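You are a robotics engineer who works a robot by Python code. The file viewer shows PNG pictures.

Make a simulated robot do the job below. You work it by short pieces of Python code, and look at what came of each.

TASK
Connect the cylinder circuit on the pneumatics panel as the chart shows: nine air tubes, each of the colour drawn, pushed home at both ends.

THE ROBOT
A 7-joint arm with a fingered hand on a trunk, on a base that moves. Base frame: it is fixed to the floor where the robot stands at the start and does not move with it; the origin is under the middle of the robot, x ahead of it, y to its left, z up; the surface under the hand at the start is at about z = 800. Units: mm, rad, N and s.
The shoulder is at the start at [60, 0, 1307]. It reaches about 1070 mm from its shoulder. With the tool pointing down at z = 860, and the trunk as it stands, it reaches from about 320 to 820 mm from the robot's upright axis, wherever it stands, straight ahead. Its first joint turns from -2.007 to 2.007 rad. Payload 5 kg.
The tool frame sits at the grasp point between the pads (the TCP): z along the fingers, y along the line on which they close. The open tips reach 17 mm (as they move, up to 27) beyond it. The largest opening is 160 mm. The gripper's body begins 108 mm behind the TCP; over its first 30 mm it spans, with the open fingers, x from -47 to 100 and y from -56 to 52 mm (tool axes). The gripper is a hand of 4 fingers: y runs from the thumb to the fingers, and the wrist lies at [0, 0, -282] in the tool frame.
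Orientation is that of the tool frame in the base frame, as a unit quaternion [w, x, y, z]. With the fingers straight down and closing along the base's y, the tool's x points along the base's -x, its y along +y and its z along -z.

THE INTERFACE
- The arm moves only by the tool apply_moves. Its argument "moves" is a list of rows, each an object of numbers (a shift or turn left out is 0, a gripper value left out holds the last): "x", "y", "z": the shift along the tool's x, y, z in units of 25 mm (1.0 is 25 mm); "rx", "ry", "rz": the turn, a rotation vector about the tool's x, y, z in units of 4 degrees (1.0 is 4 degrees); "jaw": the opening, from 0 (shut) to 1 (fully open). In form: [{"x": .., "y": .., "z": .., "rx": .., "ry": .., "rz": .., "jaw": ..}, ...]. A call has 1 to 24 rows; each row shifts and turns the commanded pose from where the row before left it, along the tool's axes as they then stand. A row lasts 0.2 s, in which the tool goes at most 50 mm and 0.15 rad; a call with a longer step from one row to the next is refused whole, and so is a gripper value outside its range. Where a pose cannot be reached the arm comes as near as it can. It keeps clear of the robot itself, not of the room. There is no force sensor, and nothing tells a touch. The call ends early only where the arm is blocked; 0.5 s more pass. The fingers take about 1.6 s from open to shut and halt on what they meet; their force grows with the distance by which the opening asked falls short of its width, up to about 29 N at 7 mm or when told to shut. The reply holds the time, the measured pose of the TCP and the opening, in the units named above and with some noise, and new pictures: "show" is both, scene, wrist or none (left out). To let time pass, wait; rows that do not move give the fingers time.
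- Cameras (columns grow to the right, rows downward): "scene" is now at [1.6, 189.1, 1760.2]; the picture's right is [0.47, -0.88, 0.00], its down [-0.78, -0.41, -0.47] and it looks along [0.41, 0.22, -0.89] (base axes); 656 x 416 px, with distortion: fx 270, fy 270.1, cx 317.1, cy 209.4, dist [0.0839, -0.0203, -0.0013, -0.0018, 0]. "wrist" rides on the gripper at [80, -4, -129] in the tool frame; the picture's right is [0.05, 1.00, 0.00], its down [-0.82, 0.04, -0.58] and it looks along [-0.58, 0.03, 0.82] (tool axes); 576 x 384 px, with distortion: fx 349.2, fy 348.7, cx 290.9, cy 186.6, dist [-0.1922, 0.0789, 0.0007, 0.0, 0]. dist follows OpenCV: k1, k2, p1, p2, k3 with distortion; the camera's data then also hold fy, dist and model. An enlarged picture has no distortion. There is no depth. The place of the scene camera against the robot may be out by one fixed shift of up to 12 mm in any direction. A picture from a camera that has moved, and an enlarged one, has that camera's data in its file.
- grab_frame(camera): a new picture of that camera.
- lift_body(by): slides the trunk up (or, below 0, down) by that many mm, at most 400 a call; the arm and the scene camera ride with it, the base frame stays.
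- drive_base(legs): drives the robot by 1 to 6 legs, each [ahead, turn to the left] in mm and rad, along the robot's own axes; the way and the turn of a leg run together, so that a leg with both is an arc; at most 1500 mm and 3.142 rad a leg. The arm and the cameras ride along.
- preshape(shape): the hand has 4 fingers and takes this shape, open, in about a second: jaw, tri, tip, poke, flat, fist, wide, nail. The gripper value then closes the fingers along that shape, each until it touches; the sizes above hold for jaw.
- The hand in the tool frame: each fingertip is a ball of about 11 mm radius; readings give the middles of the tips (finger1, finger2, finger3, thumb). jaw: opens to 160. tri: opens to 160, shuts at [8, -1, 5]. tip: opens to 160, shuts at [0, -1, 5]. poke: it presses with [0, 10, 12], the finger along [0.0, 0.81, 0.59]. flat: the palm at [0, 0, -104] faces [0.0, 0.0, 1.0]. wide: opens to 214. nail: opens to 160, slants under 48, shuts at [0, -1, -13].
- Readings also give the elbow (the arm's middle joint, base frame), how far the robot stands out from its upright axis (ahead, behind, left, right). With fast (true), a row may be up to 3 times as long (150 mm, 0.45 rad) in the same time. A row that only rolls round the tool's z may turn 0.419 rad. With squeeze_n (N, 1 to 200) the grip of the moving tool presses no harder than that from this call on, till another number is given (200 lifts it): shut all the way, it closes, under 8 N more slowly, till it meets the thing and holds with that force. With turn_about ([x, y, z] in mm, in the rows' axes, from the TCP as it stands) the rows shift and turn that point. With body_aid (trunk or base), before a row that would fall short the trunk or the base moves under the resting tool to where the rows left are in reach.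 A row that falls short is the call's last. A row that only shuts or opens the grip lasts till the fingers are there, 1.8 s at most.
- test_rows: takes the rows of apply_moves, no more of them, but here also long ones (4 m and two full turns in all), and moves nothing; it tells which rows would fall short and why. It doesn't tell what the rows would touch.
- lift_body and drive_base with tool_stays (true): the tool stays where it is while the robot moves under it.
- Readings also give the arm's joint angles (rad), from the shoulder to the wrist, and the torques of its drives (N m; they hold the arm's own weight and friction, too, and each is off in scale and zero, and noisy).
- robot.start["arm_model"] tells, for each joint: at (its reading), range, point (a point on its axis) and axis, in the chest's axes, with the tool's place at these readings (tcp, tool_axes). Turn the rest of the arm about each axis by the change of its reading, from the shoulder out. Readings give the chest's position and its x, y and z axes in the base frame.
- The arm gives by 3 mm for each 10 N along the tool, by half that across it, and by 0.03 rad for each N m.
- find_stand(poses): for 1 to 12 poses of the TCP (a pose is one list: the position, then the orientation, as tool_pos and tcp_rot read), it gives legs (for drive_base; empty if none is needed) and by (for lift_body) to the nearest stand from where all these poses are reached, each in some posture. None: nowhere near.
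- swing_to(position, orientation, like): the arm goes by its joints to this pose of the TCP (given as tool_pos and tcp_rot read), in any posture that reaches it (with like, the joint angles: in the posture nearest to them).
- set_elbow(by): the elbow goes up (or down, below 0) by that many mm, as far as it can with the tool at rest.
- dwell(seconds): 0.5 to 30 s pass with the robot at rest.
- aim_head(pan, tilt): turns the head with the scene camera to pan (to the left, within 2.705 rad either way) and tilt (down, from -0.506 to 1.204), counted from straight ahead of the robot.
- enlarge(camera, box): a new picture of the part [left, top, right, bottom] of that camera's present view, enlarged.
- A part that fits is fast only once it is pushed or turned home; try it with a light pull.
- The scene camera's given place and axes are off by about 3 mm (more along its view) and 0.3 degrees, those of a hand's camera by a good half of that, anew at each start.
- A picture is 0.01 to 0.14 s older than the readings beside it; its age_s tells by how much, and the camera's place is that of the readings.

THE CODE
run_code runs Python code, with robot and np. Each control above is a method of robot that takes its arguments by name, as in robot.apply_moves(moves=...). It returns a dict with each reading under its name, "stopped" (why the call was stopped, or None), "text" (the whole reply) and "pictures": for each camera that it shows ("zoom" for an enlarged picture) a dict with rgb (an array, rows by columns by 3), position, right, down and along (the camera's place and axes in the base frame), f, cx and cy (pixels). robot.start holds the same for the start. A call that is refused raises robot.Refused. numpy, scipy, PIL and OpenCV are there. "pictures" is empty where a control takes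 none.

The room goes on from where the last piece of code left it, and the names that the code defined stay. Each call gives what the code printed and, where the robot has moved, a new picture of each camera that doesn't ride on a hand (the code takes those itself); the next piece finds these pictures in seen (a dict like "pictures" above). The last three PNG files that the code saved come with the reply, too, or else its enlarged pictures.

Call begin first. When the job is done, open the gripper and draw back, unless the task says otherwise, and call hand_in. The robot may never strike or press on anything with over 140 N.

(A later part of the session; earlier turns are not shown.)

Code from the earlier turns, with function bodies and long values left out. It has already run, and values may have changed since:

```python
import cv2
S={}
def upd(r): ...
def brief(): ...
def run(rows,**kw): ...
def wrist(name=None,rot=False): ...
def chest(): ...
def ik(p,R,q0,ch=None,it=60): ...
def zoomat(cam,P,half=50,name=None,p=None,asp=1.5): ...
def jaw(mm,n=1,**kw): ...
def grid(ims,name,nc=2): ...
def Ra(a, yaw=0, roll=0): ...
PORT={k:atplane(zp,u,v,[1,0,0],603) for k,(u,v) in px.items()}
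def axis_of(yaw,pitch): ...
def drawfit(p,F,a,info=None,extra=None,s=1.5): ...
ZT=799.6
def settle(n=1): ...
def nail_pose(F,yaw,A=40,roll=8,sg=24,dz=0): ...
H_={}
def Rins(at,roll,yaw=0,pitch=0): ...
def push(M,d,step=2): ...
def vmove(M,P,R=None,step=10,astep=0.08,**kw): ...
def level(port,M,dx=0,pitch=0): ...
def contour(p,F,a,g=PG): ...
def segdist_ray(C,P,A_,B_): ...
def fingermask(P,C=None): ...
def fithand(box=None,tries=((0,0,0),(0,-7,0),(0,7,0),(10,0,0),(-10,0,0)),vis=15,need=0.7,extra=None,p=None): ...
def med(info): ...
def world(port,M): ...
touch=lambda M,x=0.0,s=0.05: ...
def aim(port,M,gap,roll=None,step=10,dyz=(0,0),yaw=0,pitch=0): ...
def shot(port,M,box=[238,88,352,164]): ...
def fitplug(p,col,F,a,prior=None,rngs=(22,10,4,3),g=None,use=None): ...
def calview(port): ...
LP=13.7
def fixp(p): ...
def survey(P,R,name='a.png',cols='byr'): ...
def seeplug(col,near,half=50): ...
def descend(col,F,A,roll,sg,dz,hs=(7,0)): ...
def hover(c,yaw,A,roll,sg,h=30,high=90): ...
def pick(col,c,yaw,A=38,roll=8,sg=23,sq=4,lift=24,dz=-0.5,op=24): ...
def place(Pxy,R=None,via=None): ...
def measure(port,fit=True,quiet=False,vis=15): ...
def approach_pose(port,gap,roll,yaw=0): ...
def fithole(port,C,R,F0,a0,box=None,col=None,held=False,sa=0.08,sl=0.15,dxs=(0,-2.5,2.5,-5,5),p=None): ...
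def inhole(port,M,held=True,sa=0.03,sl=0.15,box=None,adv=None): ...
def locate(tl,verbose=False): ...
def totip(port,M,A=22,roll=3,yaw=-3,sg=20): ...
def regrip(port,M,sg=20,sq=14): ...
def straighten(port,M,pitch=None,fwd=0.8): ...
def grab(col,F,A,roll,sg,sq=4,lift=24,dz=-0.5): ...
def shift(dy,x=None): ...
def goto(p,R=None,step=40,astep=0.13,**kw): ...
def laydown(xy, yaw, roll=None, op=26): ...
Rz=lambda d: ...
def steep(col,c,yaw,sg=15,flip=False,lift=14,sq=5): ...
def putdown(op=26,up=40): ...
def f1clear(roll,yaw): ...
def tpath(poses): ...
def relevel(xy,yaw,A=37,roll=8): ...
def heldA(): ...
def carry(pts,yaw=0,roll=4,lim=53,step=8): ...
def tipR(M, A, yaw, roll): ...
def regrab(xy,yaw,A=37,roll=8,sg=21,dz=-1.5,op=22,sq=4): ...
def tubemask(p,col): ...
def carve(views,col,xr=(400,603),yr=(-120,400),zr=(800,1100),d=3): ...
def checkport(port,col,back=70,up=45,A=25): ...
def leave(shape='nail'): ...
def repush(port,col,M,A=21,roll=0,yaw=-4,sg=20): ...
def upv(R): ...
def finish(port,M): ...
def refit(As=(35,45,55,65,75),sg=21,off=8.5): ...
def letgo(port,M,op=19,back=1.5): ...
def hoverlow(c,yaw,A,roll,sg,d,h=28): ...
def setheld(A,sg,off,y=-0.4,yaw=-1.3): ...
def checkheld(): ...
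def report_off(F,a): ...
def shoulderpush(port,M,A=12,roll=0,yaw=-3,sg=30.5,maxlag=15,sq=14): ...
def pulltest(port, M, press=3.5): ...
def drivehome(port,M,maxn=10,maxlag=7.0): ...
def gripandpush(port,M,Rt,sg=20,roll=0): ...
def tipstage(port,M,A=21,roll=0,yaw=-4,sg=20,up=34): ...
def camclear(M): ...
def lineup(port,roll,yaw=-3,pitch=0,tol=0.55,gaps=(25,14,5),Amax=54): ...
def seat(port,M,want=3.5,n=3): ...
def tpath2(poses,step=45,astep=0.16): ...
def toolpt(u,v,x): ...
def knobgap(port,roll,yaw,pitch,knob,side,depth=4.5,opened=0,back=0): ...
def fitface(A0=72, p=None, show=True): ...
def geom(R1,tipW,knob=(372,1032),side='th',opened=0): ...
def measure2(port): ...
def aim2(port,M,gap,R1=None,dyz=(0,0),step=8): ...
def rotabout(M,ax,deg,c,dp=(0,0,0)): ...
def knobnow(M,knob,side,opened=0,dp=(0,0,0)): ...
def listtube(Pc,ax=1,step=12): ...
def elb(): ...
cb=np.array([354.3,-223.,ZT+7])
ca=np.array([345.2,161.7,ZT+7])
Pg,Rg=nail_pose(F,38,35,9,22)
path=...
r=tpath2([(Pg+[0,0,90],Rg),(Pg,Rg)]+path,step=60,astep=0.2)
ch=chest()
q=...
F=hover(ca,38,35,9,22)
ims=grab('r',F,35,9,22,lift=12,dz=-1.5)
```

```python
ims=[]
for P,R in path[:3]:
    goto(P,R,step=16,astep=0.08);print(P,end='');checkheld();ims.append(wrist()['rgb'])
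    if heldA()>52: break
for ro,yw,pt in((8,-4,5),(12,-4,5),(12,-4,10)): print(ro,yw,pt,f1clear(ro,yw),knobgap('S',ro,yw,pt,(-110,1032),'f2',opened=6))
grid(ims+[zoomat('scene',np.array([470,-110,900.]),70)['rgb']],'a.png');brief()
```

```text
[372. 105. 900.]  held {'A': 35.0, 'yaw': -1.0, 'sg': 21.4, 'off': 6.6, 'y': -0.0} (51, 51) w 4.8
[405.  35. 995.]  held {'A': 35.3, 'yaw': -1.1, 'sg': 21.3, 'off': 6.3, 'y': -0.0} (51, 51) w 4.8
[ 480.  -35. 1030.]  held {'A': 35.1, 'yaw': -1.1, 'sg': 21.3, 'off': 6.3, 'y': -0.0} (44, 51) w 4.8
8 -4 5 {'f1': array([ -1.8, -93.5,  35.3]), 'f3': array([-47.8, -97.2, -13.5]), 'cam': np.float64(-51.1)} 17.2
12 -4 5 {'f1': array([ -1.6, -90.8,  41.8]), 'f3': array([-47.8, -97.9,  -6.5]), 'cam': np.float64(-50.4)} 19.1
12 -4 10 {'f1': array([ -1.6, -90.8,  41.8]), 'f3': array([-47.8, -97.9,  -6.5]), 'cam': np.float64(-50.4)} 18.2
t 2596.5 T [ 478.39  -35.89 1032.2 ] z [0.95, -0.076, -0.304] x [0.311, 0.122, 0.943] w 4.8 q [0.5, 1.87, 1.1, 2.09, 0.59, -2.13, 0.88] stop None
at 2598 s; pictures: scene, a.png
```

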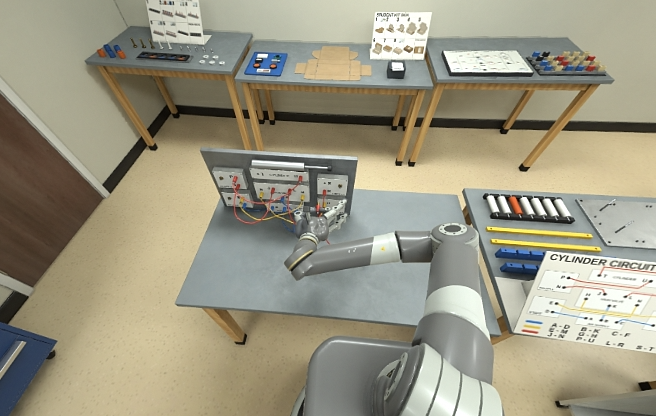

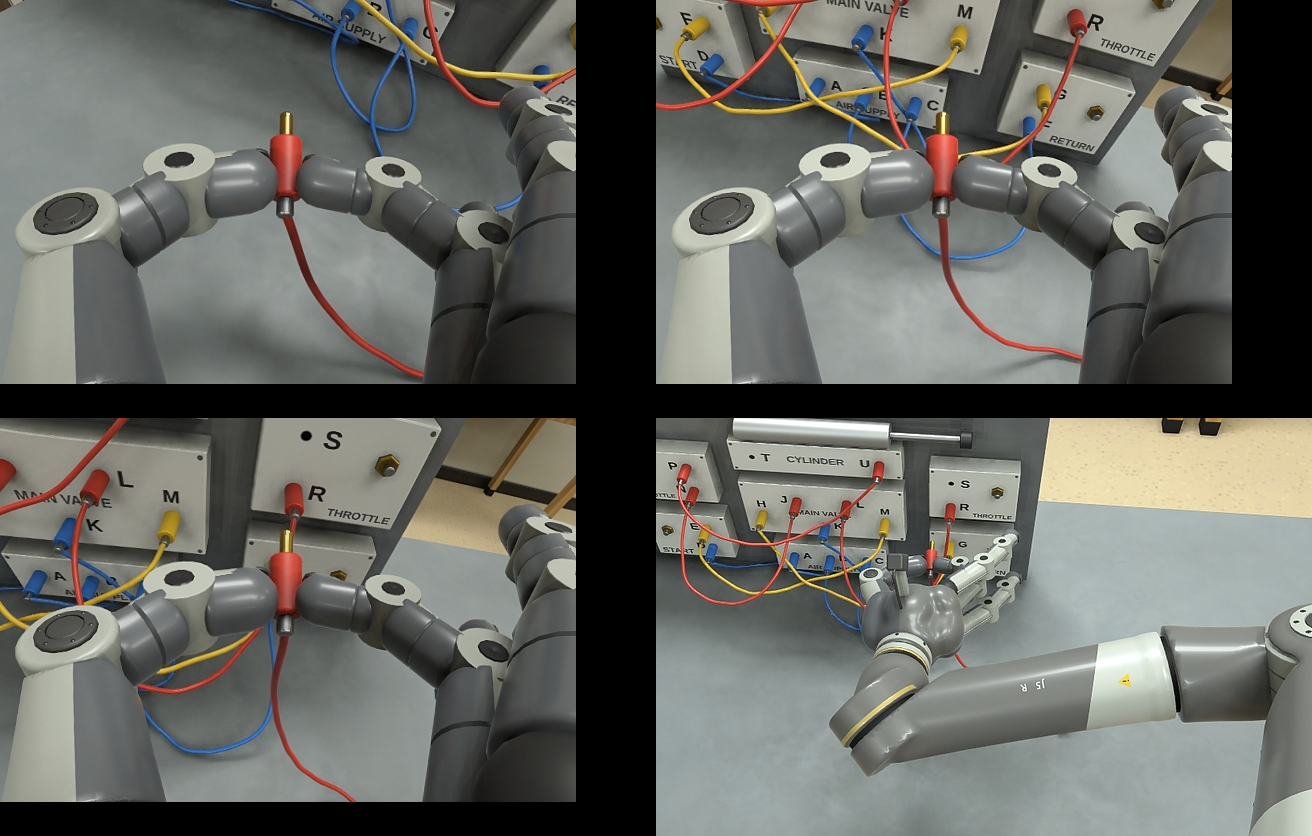

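```python
R1=Rins(H_['a'],8,-3,6);P1=PORT['S']+[-36,0,0]-R1@(H_['F']+LP*H_['a'])
goto(P1,R1,step=12,astep=0.06);checkheld()
M=lineup('S',8,-3,5,Amax=56)
grid([cv2.resize(H_['img'],(576,384)),wrist()['rgb']],'a.png');brief()
```

```text
held {'A': 35.9, 'yaw': -1.6, 'sg': 21.4, 'off': 7.0, 'y': -0.1} (35, 54) w 5.2
  t2603.1 tip-port [-39.1    2.66   0.32] yaw/pitch [-2.1  6.7] marks 17 0.14 | hand [35.8, -1.6, 21.4, 7.0, -0.1] (36, 54) w 5.2 tq4 2.56
  t2607.5 tip-port [-24.92  -1.74   0.28] yaw/pitch [-3.9  5.1] marks 16 0.14 | hand [36.0, -1.2, 21.5, 7.3, -0.3] (35, 54) w 5.2 tq4 2.74
  t2611.3 tip-port [-12.    -0.11  -2.93] yaw/pitch [-2.3  6.7] marks 14 0.14 | hand [37.6, -1.7, 23.0, 11.1, 0.0] (46, 55) w 5.2 tq4 2.76
  t2614.5 tip-port [-6.76  1.57  3.26] yaw/pitch [-3.3  4. ] marks 11 0.12 | hand [36.5, -1.4, 21.5, 7.2, -0.2] (48, 54) w 5.1 tq4 2.63
  t2617.4 tip-port [-2.12 -0.65 -0.43] yaw/pitch [-3.5  3.5] marks 9 0.11 | hand [36.0, -1.3, 21.4, 6.9, -0.3] (49, 54) w 5.1 tq4 2.64
  t2618.2 tip-port [-2.57 -0.25 -0.49] yaw/pitch [-2.9  5. ] marks 9 0.13 | hand [36.1, -1.3, 21.4, 6.9, -0.3] (49, 54) w 5.1 tq4 2.63
  f1 [ 586.13 -143.9  1072.34] camera gap 64.9
t 2618.2 T [ 578.6  -49.  1034.1] z [0.85, -0.141, -0.507] x [0.52, 0.071, 0.851] w 5.1 q [0.46, 1.74, 1.27, 1.84, 0.83, -1.79, 0.62] stop None
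at 2618 s; pictures: scene, a.png
```

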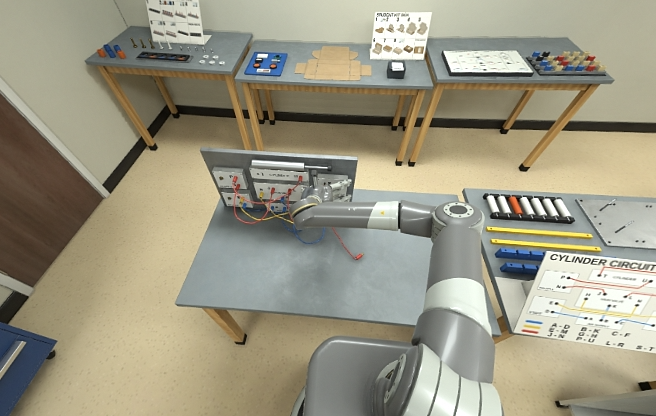

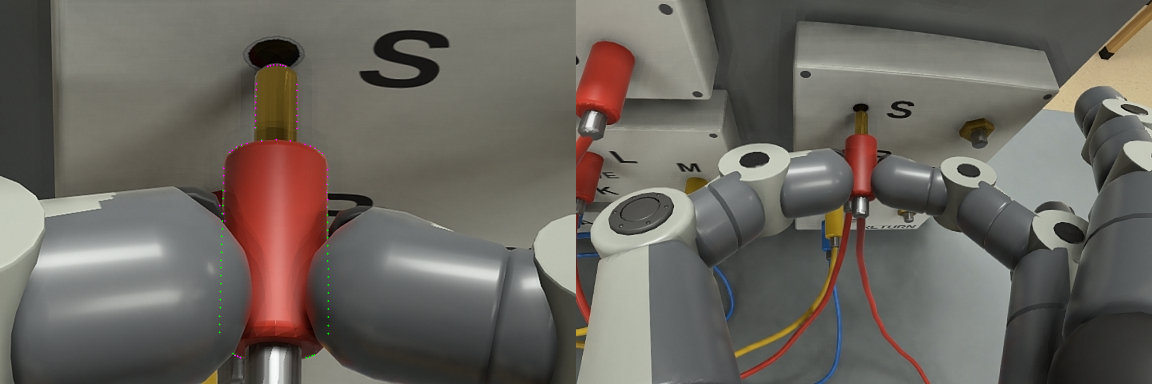

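```python
M,ims=seat('S',M,want=3.4);grid(ims+[wrist()['rgb']],'a.png');print(knobnow(M,(-110,1032),'f2',8))
```

```text
t2619.1 depth 1.9 hand moved [4.13 0.71 0.56] off [0.21 0.01] yaw/pitch [-3.4  6.9] marks 9 | [37.9, -0.6, 21.5, 8.0, -0.4] 36 13 w 5.1 tq4 1.53
  t2620.8 depth 2.7 hand moved [ 1.9  -0.19  0.84] off [0.17 0.02] yaw/pitch [-3.   7.7] marks 9 | [38.8, -0.8, 20.1, 9.0, -0.4] 26 13 w 5.1 tq4 0.92
  t2621.4 depth 2.5 hand moved [1.28 0.33 0.1 ] off [0.14 0.05] yaw/pitch [-3.5  7.3] marks 9 | [38.2, -0.2, 18.8, 8.7, -0.2] 25 12 w 4.5 tq4 0.82
17.6
at 2622 s; pictures: scene, a.png
```

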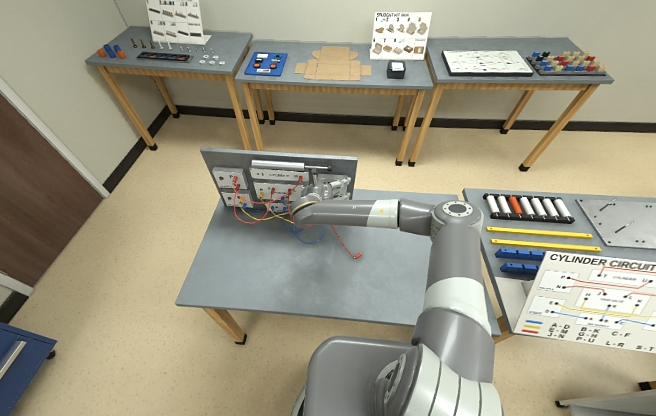

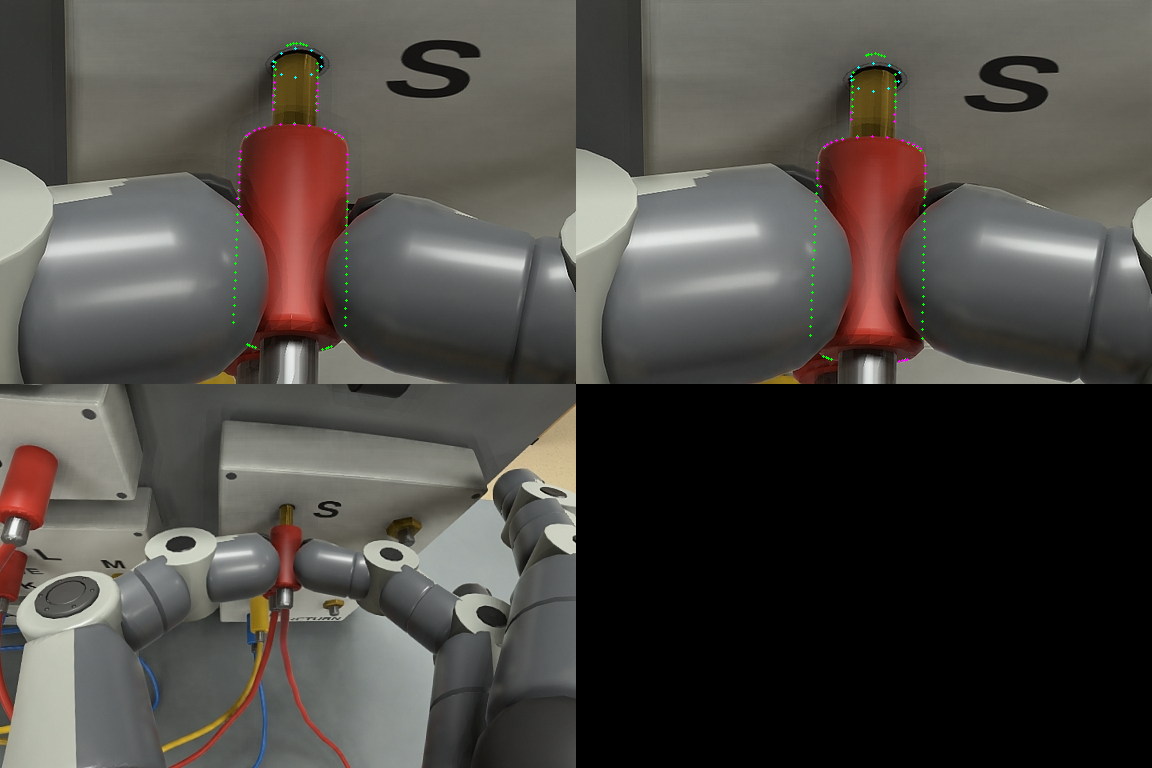

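```python
ims=[]
push(M,[-0.3,-0.8,2.2]);settle();M['a']=axis_of(np.radians(-2),np.radians(4));M=inhole('S',M,held=False,sa=0.04);ims.append(M['img'])
push(M,[1.6,0,0]);settle();M=inhole('S',M,held=False,sa=0.04);ims.append(M['img']);grid(ims,'a.png')
```

```text
t2622.7 depth 3.1 hand moved [ 0.24 -0.18  0.53] off [ 0.2  -0.01] yaw/pitch [-2.4  7.7] marks 9 | [38.9, -1.4, 19.0, 9.5, 0.1] 27 13 w 4.0 tq4 0.61
  t2623.4 depth 3.6 hand moved [ 0.32 -0.07  0.49] off [ 0.19 -0.01] yaw/pitch [-2.  8.] marks 9 | [39.3, -1.7, 19.0, 10.2, 0.1] 24 13 w 4.0 tq4 0.45
at 2623 s; pictures: scene, a.png
```

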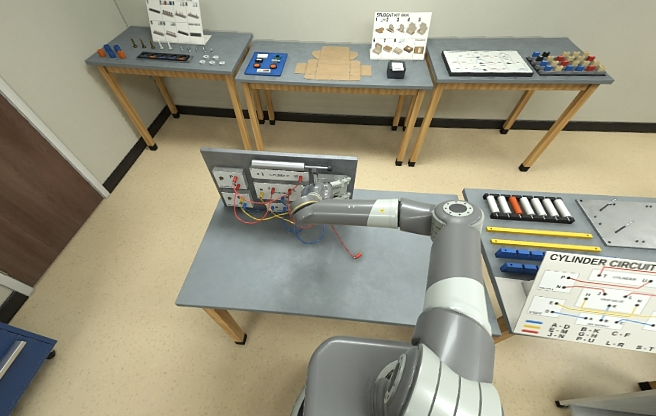

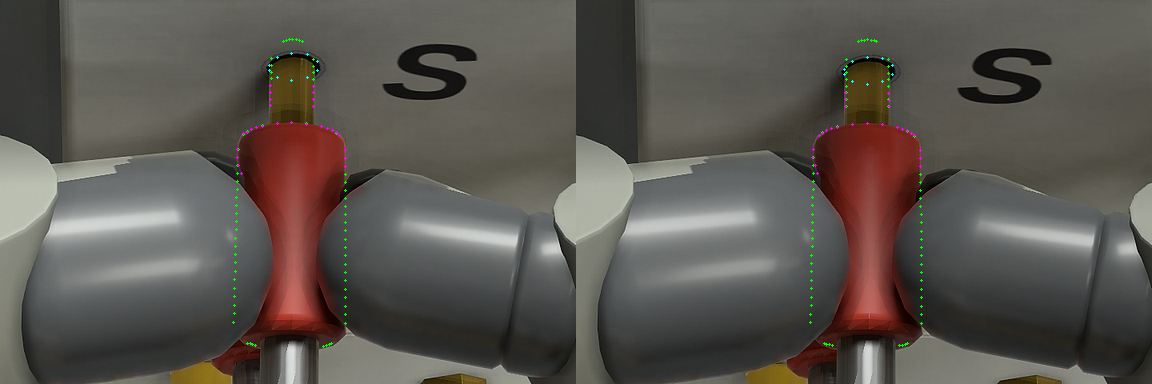

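```python
push(M,[-0.5,0,-1.0]);M=letgo('S',M,back=1.0)
assert M['d']>2.2 and M['info']['n']>35
M=tipstage('S',M,A=20,roll=7,yaw=-4);brief()
```

```text
t2625.9 depth 4.6 hand moved [ 0.54 -0.61 -0.91] off [ 0.2  -0.03] yaw/pitch [ 0.7 16.4] marks 7 | [47.8, -3.2, 17.9, 13.3, 0.3] 55 8 w 18.7 tq4 2.04
  t2635.1 depth 3.6 hand moved [-2.74  0.56  2.73] off [0.38 0.61] yaw/pitch [-0.5 11. ] marks 6 | [23.2, -2.5, 24.3, 24.3, -0.4] 62 13 w 26.2 tq4 2.68
  t2636.6 depth 3.4 hand moved [  9.17  -1.67 -22.12] off [0.38 0.7 ] yaw/pitch [-0.6 10.6] marks 6 | [19.9, -3.9, 19.3, 0.8, 1.0] 62 12 w 26.2 tq4 2.91
  t2637.5 depth 3.5 hand moved [ 0.24 -1.47 -1.19] off [0.38 0.73] yaw/pitch [-0.5 10.9] marks 6 | [20.2, -3.9, 19.3, 0.5, -0.3] 62 12 w 26.2 tq4 2.87
  t2639.9 depth 4.7 hand moved [ 0.34  0.1  -0.01] off [0.14 0.14] yaw/pitch [ 2.4 12. ] marks 6 | [21.7, -6.6, 20.1, 0.8, 1.3] 30 12 w 9.6 tq4 2.87
  t2641.6 depth 4.5 hand moved [-0.75 -0.31  0.24] off [-0.01  0.05] yaw/pitch [0.5 0.3] marks 8 | [21.8, -7.0, 20.5, 1.2, 1.4] 23 12 w 9.6 tq4 2.17
  f1 centre at home [ 583.3 -139.4 1079.3]
  t2642.2 depth 5.8 hand moved [ 1.83  0.36 -0.35] off [0.05 0.03] yaw/pitch [-0.3  0.7] marks 8 | [22.1, -6.2, 20.1, 1.1, 1.3] 24 12 w 9.7 tq4 0.7
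  t2643.0 depth 6.5 hand moved [ 0.98  0.26 -0.2 ] off [0.08 0.02] yaw/pitch [-0.7  1. ] marks 7 | [22.4, -5.7, 19.8, 1.1, 1.3] 22 12 w 9.5 tq4 -0.03
  t2643.8 depth 8.7 hand moved [ 2.75 -0.28 -0.68] off [0.09 0.03] yaw/pitch [-0.4  1.2] marks 7 | [22.6, -5.9, 19.2, 0.4, 1.3] 24 12 w 9.6 tq4 0.07
  t2644.8 depth 8.9 hand moved [0.68 0.19 0.02] off [0.12 0.03] yaw/pitch [-0.3  1.2] marks 7 | [22.8, -6.0, 18.7, 0.4, 1.5] 24 12 w 10.3 tq4 -2.36
  t2645.3 depth 9.2 hand moved [ 0.95  0.39 -0.22] off [0.09 0.01] yaw/pitch [-0.3  1.6] marks 7 | [23.2, -5.9, 18.1, 0.4, 2.0] 23 12 w 10.8 tq4 -3.49
  resists, lag 7.8
  t2647.8 depth 8.3 hand moved [ 0.99 -1.26  1.09] off [0.27 0.5 ] yaw/pitch [1.1 2.9] marks 10 | [24.5, -7.3, 16.1, 1.4, 0.9] 56 12 w 23.1 tq4 2.16
  t2650.2 depth 8.0 hand moved [-14.47  -1.63  -1.76] off [0.32 0.85] yaw/pitch [0.8 2.9] marks 13 | [16.3, -3.8, 30.2, 0.4, -0.2] 60 10 w 25.0 tq4 2.4
  t2652.6 depth 8.1 hand moved [-0.3   0.44 -0.19] off [-0.11  0.2 ] yaw/pitch [ 3.7 -0.4] marks 9 | [13.4, -7.0, 30.5, 0.9, 2.6] 38 11 w 5.8 tq4 1.65
  f1 centre at home [ 564.9 -156.2 1082.8]
  t2653.1 depth 8.2 hand moved [ 0.44 -0.03  0.2 ] off [-0.13  0.12] yaw/pitch [ 4.  -1.1] marks 9 | [12.8, -7.3, 30.1, 1.0, 2.8] 38 11 w 5.9 tq4 0.59
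  t2653.5 depth 8.2 hand moved [ 0.44  0.14 -0.28] off [-0.14  0.1 ] yaw/pitch [ 4. -1.] marks 9 | [12.9, -7.4, 29.6, 1.2, 3.0] 35 10 w 6.3 tq4 -0.75
  t2653.9 depth 8.2 hand moved [ 0.57  0.34 -0.35] off [-0.11  0.09] yaw/pitch [ 3.8 -0.9] marks 9 | [13.1, -7.1, 29.0, 1.4, 3.1] 35 10 w 6.7 tq4 -1.55
  t2654.4 depth 8.9 hand moved [1.16 0.17 0.34] off [-0.11  0.1 ] yaw/pitch [ 4.  -0.9] marks 10 | [13.1, -7.3, 28.6, 1.1, 3.3] 34 10 w 7.8 tq4 -2.99
  t2654.8 depth 10.0 hand moved [ 1.4   0.4  -0.37] off [-0.11  0.09] yaw/pitch [ 3.3 -0.5] marks 10 | [13.5, -6.5, 28.3, 1.2, 3.2] 35 10 w 8.5 tq4 -3.92
  t2655.5 depth 14.3 hand moved [ 4.31 -0.29  0.36] off [-0.26  0.14] yaw/pitch [ 4. -0.] marks 7 | [13.8, -7.1, 28.3, 0.7, 3.1] 34 11 w 8.7 tq4 -4.86
  t2658.3 depth 14.0 hand moved [-1.05 -1.47  0.89] off [0.02 0.39] yaw/pitch [2.6 3.1] marks 8 | [16.5, -5.4, 29.1, 1.3, 0.5] 62 11 w 23.1 tq4 2.45
  t2661.4 depth 14.5 hand moved [ 1.12  1.05 -0.32] off [-0.12  0.13] yaw/pitch [4.2 4.4] marks 8 | [18.2, -6.7, 28.4, 2.1, 2.3] 38 12 w 9.4 tq4 -1.71
  t2666.4 depth 14.8 hand moved [ 9.73 -0.9   0.59] off [-0.12  0.1 ] yaw/pitch [5.  6.5] marks 6 | [20.2, -7.2, 18.9, 2.4, 0.8] 23 12 w 8.6 tq4 1.17
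  t2667.0 depth 14.8 hand moved [-0.41 -0.19 -0.07] off [-0.15  0.07] yaw/pitch [5.5 6.6] marks 6 | [20.3, -7.8, 19.4, 2.5, 0.9] 22 12 w 8.0 tq4 3.15
  t2670.7 depth 14.2 hand moved [-11.98   2.69  24.47] off [-0.03  0.19] yaw/pitch [2.7 3.6] marks 5 | [17.1, -5.4, 29.1, 26.7, -0.1] 63 12 w 19.7 tq4 1.94
S HOME ['D', 'A', 'B', 'K', 'C', 'F', 'M', 'E', 'G', 'H', 'N', 'J', 'L', 'R', 'P', 'U', 'S']
t 2670.7 T [ 570.91  -47.57 1063.1 ] z [0.973, -0.084, -0.215] x [0.224, 0.109, 0.969] w 19.7 q [0.46, 1.73, 1.1, 1.9, 0.51, -1.88, 0.86] stop None
at 2671 s; pictures: scene, a.png, c.png
```

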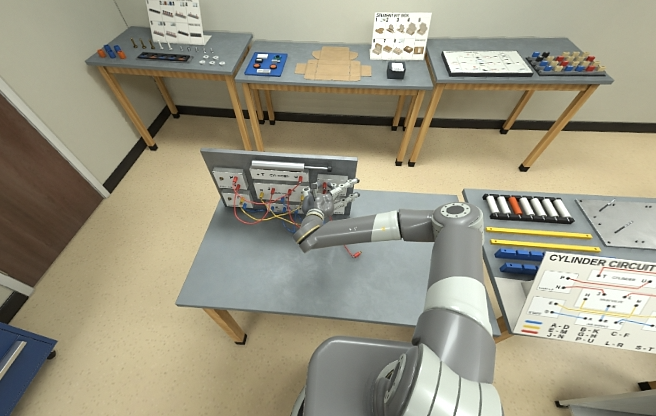

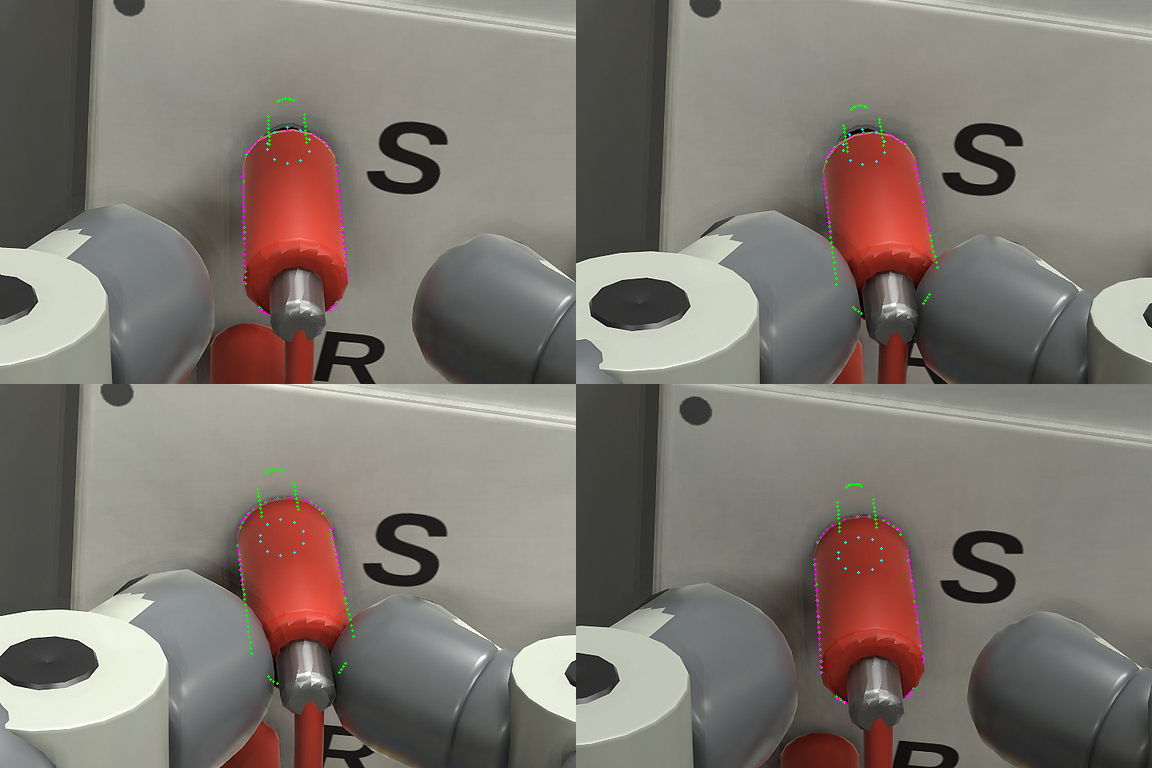

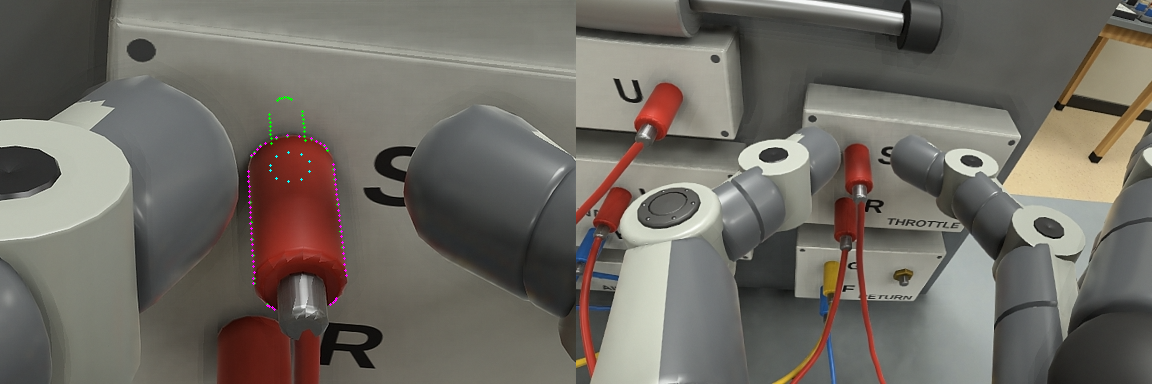

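```python
leave();jaw(60,1,squeeze_n=200);goto([430,-90,1100],Ra(38,0),step=25);V=[fixp(wrist())]
goto([400,-230,1060],Ra(42,20),step=25);settle();V.append(fixp(wrist()))
out=survey(np.array([385,-150,990.]),Ra(60,0),'a.png','r');V.append(fixp(wrist()))
grid([v['rgb'] for v in V],'b.png')
Pc=carve(V,'r',xr=(380,570),yr=(-230,-20),zr=(800,1000),d=3);listtube(Pc,ax=2,step=15)
```

```text
t 2682.1 T [ 384.45 -151.48  990.9 ] z [0.501, 0.002, -0.865] x [0.865, 0.001, 0.501] w 59.7 q [0.89, 1.58, 1.2, 2.32, 1.21, -1.55, 0.51] stop None
r [529.24  52.31] 127
r [ 423.33 -201.49] -50
[[421, -200, 800], [422, -178, 800], [430, -208, 800]]
[[417, -196, 815], [423, -175, 815], [427, -206, 815], [436, -165, 815], [450, -154, 815], [462, -145, 815]]
[[417, -197, 830], [420, -176, 830], [425, -206, 830], [436, -162, 830], [452, -150, 830], [467, -139, 830], [480, -131, 830]]
[[415, -192, 845], [480, -130, 845], [492, -122, 845], [504, -112, 845]]
[[413, -186, 860], [496, -116, 860], [508, -106, 860]]
[[414, -185, 875], [503, -107, 875]]
[[414, -185, 890]]
[[415, -184, 905]]
[]
at 2682 s; pictures: scene, a.png, b.png
```

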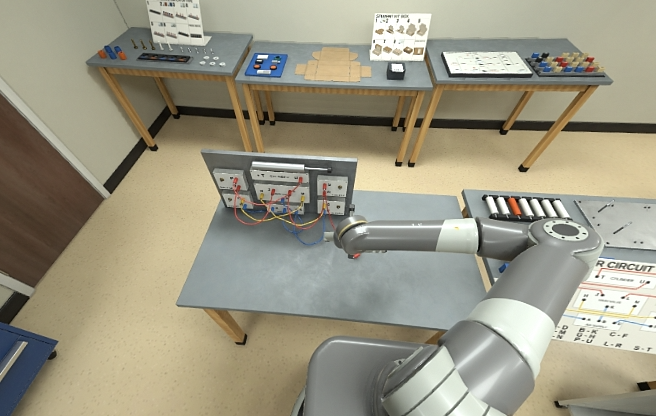

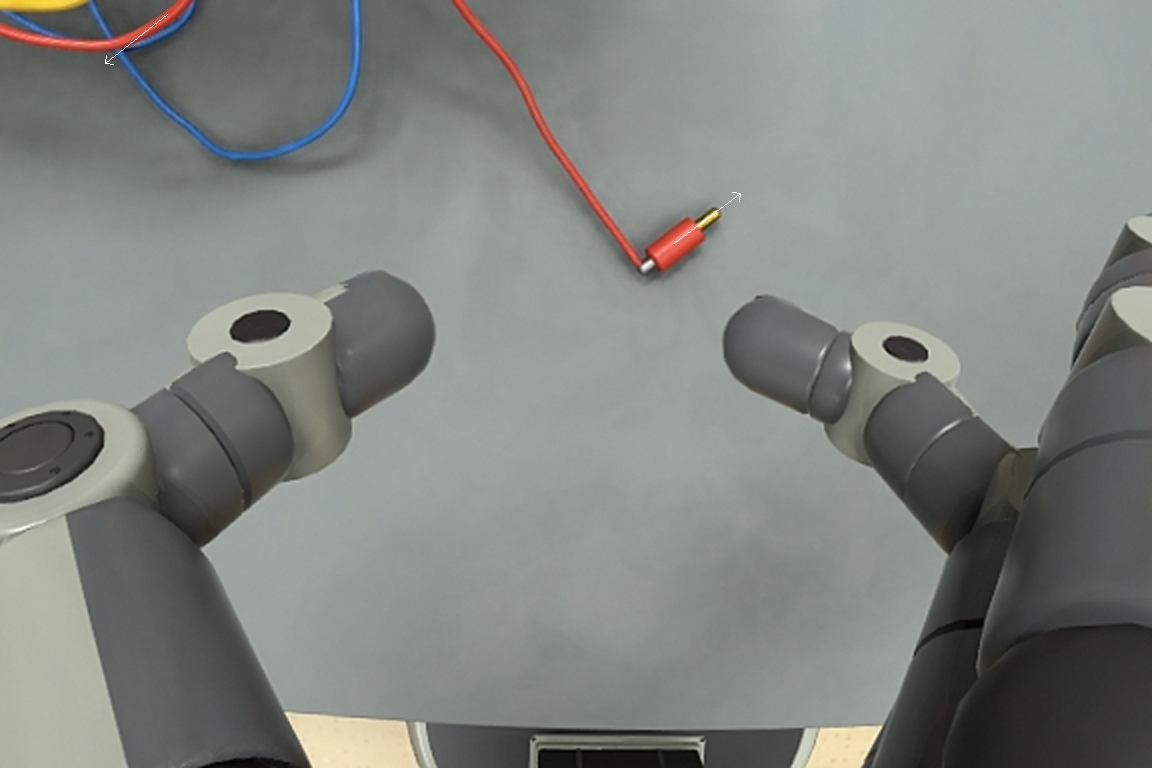

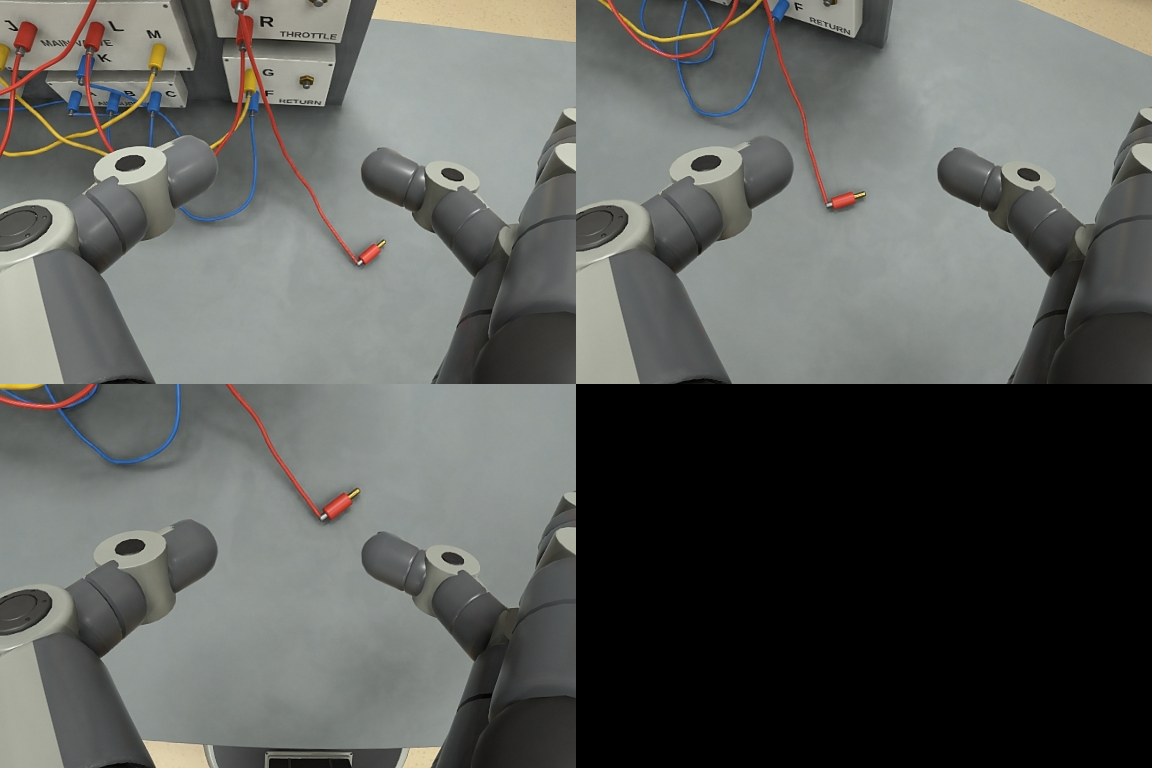

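```python
cb=np.array([423.3,-201.5,ZT+7]);F=cb+13*axis_of(np.radians(-50),0);Pg,Rg=nail_pose(F,-50,58,5,16)
r=tpath2([(Pg+[0,0,90],Rg),(Pg,Rg),(np.array([454,-176,815.]),Ra(58,-76,5))],step=60,astep=0.2);assert 'would fall short' not in r
jaw(24,1,squeeze_n=200);F=hover(cb,-50,58,5,16);ims=grab('r',F,58,5,16,lift=8,dz=-0.8);run([dict(jaw=0),dict(x=0)],squeeze_n=7)
goto([454,-176,S['p'][2]],Ra(58,-76,5),step=10,astep=0.08);checkheld();run([dict(jaw=0),dict(x=0)],squeeze_n=4);putdown(op=26,up=30)
S['yaw']=-74;o=seeplug('r',np.array([454,-176,ZT+7.]),half=56);print(o['F'],o['yaw'],o['info']['n']);brief()
grid(ims+[drawfit(o['p'],o['F'],o['a'],o['info'],s=1),wrist()['rgb']],'a.png')
```

```text
10 every row is in reach
  plug [ 430.4  -210.33  807.54] -49.8 88 move [ -1.64   0.1  -24.43]
  plug [ 430.25 -210.66  808.13] -49.8 88 move [-0.   -0.78 -6.85]
  left over [ 0.7   0.13 -0.14] 88
  held {'A': 59.4, 'yaw': -0.4, 'sg': 16.7, 'off': 7.2, 'y': -0.3} (52, 52) w 5.4
  held {'A': 59.9, 'yaw': -0.3, 'sg': 16.8, 'off': 7.5, 'y': -0.2} (51, 51) w 4.0
[ 459.17 -188.98  807.62] -75.07926388184983 81
t 2699.8 T [ 454.77 -176.09  833.8 ] z [0.063, -0.532, -0.845] x [0.246, -0.812, 0.53] w 26.3 q [0.32, 1.82, 1.14, 1.37, 1.76, -1.96, 1.59] stop None
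at 2700 s; pictures: scene, a.png
```

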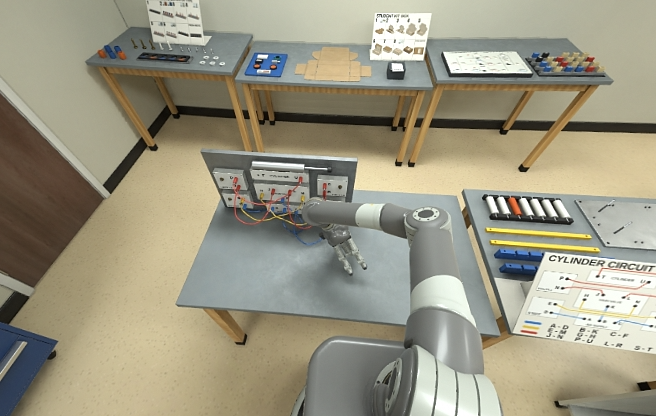

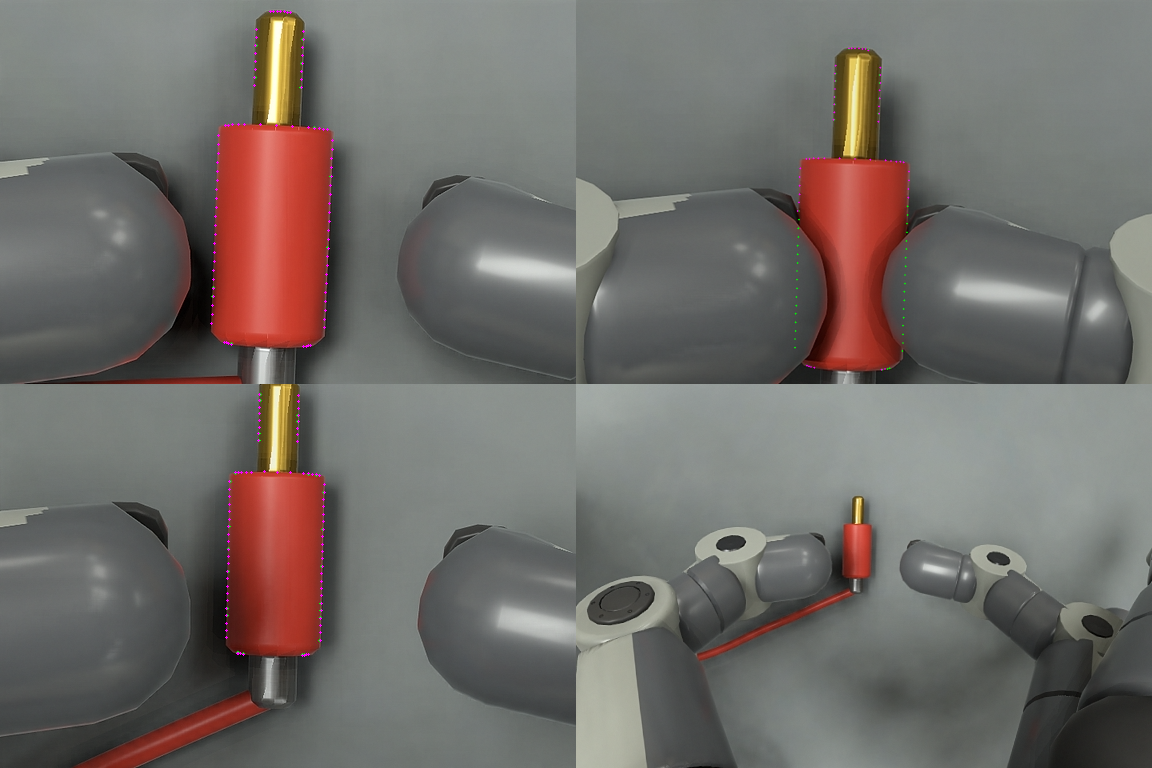

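```python
F=o['F'];Pg,Rg=nail_pose(F,o['yaw'],35,8,22)
path=[(np.array([425,-165,870.]),Ra(32,-65,6)),(np.array([360,-130,980.]),Ra(30,-55,4)),(np.array([305,-60,1080.]),Ra(30,-45,4)),(np.array([330,60,1110.]),Ra(28,-25,6)),(np.array([410,160,1120.]),Ra(28,-8,8)),(np.array([495,205,1095.]),Ra(30,-6,8)),(np.array([575,215,1064.]),Ra(34,-6,8))]
r=tpath2([(Pg+[-15,0,30],Rg),(Pg,Rg)]+path,step=60,astep=0.2);assert 'would fall short' not in r
goto(Pg+[-6,0,24],Rg,step=10,astep=0.07);settle();S['yaw']=o['yaw'];jaw(22,1)
ims=grab('r',F,35,8,22,lift=12,dz=-1.8)
run([dict(jaw=0),dict(x=0)],squeeze_n=8);checkheld()
grid(ims+[wrist()['rgb'],zoomat('scene',np.array([470,-60,900.]),70)['rgb']],'a.png');brief()
```

```text
22 every row is in reach
  plug [ 458.34 -188.05  806.98] -75.0 58 move [  4.48   1.9  -18.5 ]
  plug [ 459.94 -188.04  806.88] -75.1 82 move [ 0.53  0.92 -5.88]
  left over [-1.11  0.67 -3.26] 79
  held {'A': 35.5, 'yaw': -1.7, 'sg': 21.0, 'off': 6.2, 'y': -0.2} (52, 53) w 6.4
  held {'A': 36.7, 'yaw': -2.1, 'sg': 21.0, 'off': 6.8, 'y': -0.4} (51, 54) w 5.5
t 2709.0 T [ 453.68 -177.26  817.3 ] z [0.129, -0.817, -0.562] x [0.264, -0.518, 0.814] w 5.5 q [-0.01, 1.9, 0.98, 1.03, 1.87, -2.2, 1.71] stop None
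at 2709 s; pictures: scene, a.png
```

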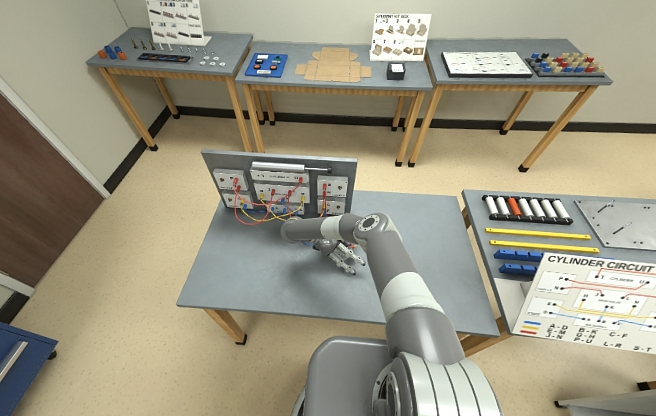

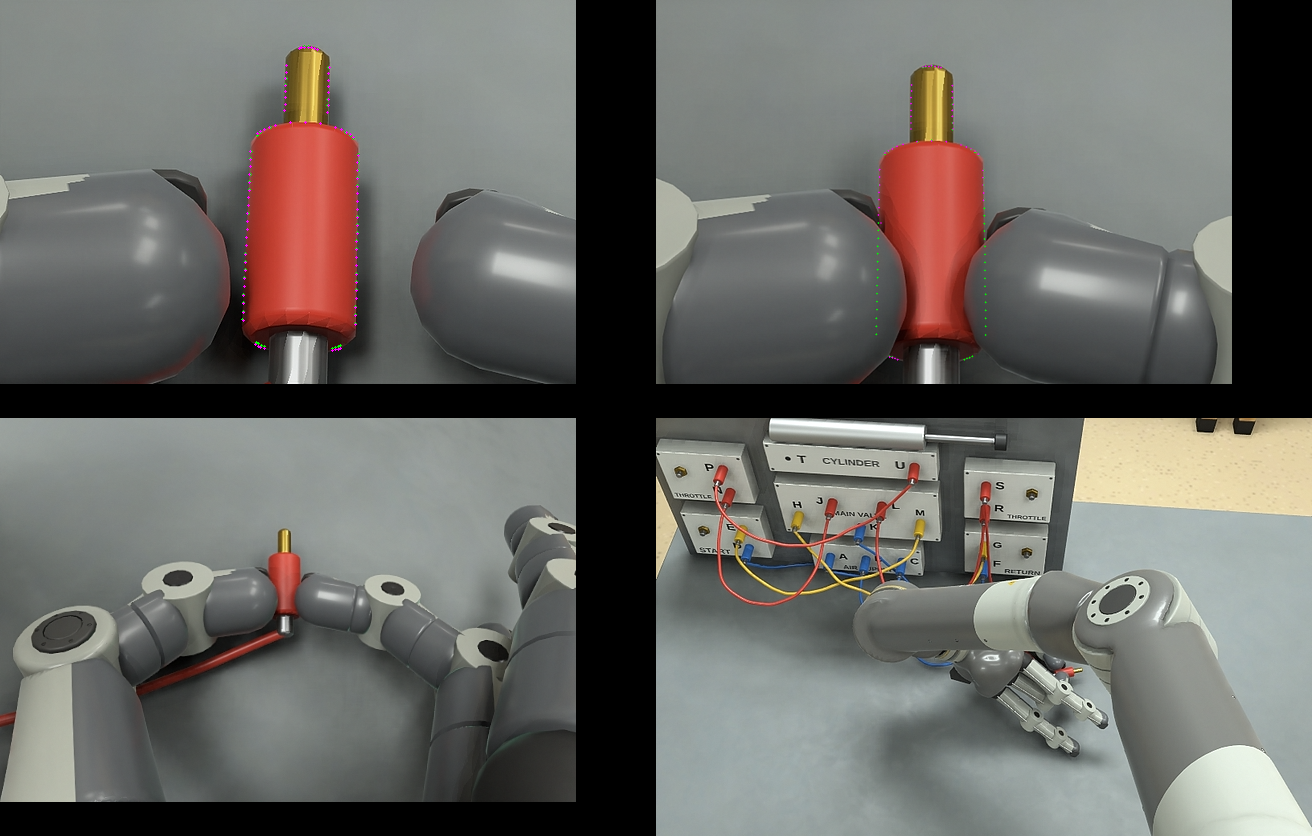

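```python
ims=[]
for k,(P,R) in enumerate(path[:5]):
    goto(P,R,step=13,astep=0.08)
    if k==0: run([dict(jaw=0),dict(x=0)],squeeze_n=11)
    print(P,np.round(S['r']['joint angles'],2),end='');checkheld();ims.append(wrist()['rgb'])
    if heldA()>48: break
s=zoomat('scene',np.array([500,80,1000.]),70)['rgb'];grid(ims+[s],'a.png');brief()
```

```text
[ 425. -165.  870.] [ 0.06  1.75  0.9   1.43  1.9  -2.31  1.94]  held {'A': 37.1, 'yaw': -1.8, 'sg': 21.3, 'off': 7.1, 'y': -0.5} (50, 54) w 4.7
[ 360. -130.  980.] [-0.01  1.48  0.84  1.87  2.11 -2.39  2.2 ]  held {'A': 37.6, 'yaw': -1.5, 'sg': 21.2, 'off': 7.2, 'y': -0.6} (50, 53) w 4.8
[ 305.  -60. 1080.] [-0.19  1.2   0.9   2.06  2.32 -2.37  2.21]  held {'A': 37.7, 'yaw': -1.6, 'sg': 21.1, 'off': 7.0, 'y': -0.7} (51, 53) w 4.7
[ 330.   60. 1110.] [-0.29  1.21  0.98  1.98  2.15 -2.41  1.94]  held {'A': 38.0, 'yaw': -1.8, 'sg': 21.1, 'off': 7.2, 'y': -0.6} (48, 53) w 4.7
[ 410.  160. 1120.] [-0.2   1.38  1.16  1.8   1.66 -2.31  1.37]  held {'A': 38.4, 'yaw': -1.8, 'sg': 21.0, 'off': 7.0, 'y': -0.7} (49, 53) w 4.8
t 2722.6 T [ 410.37  158.24 1119.6 ] z [0.866, -0.19, -0.463] x [0.481, 0.059, 0.875] w 4.8 q [-0.2, 1.38, 1.16, 1.8, 1.66, -2.31, 1.37] stop None
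at 2723 s; pictures: scene, a.png
```

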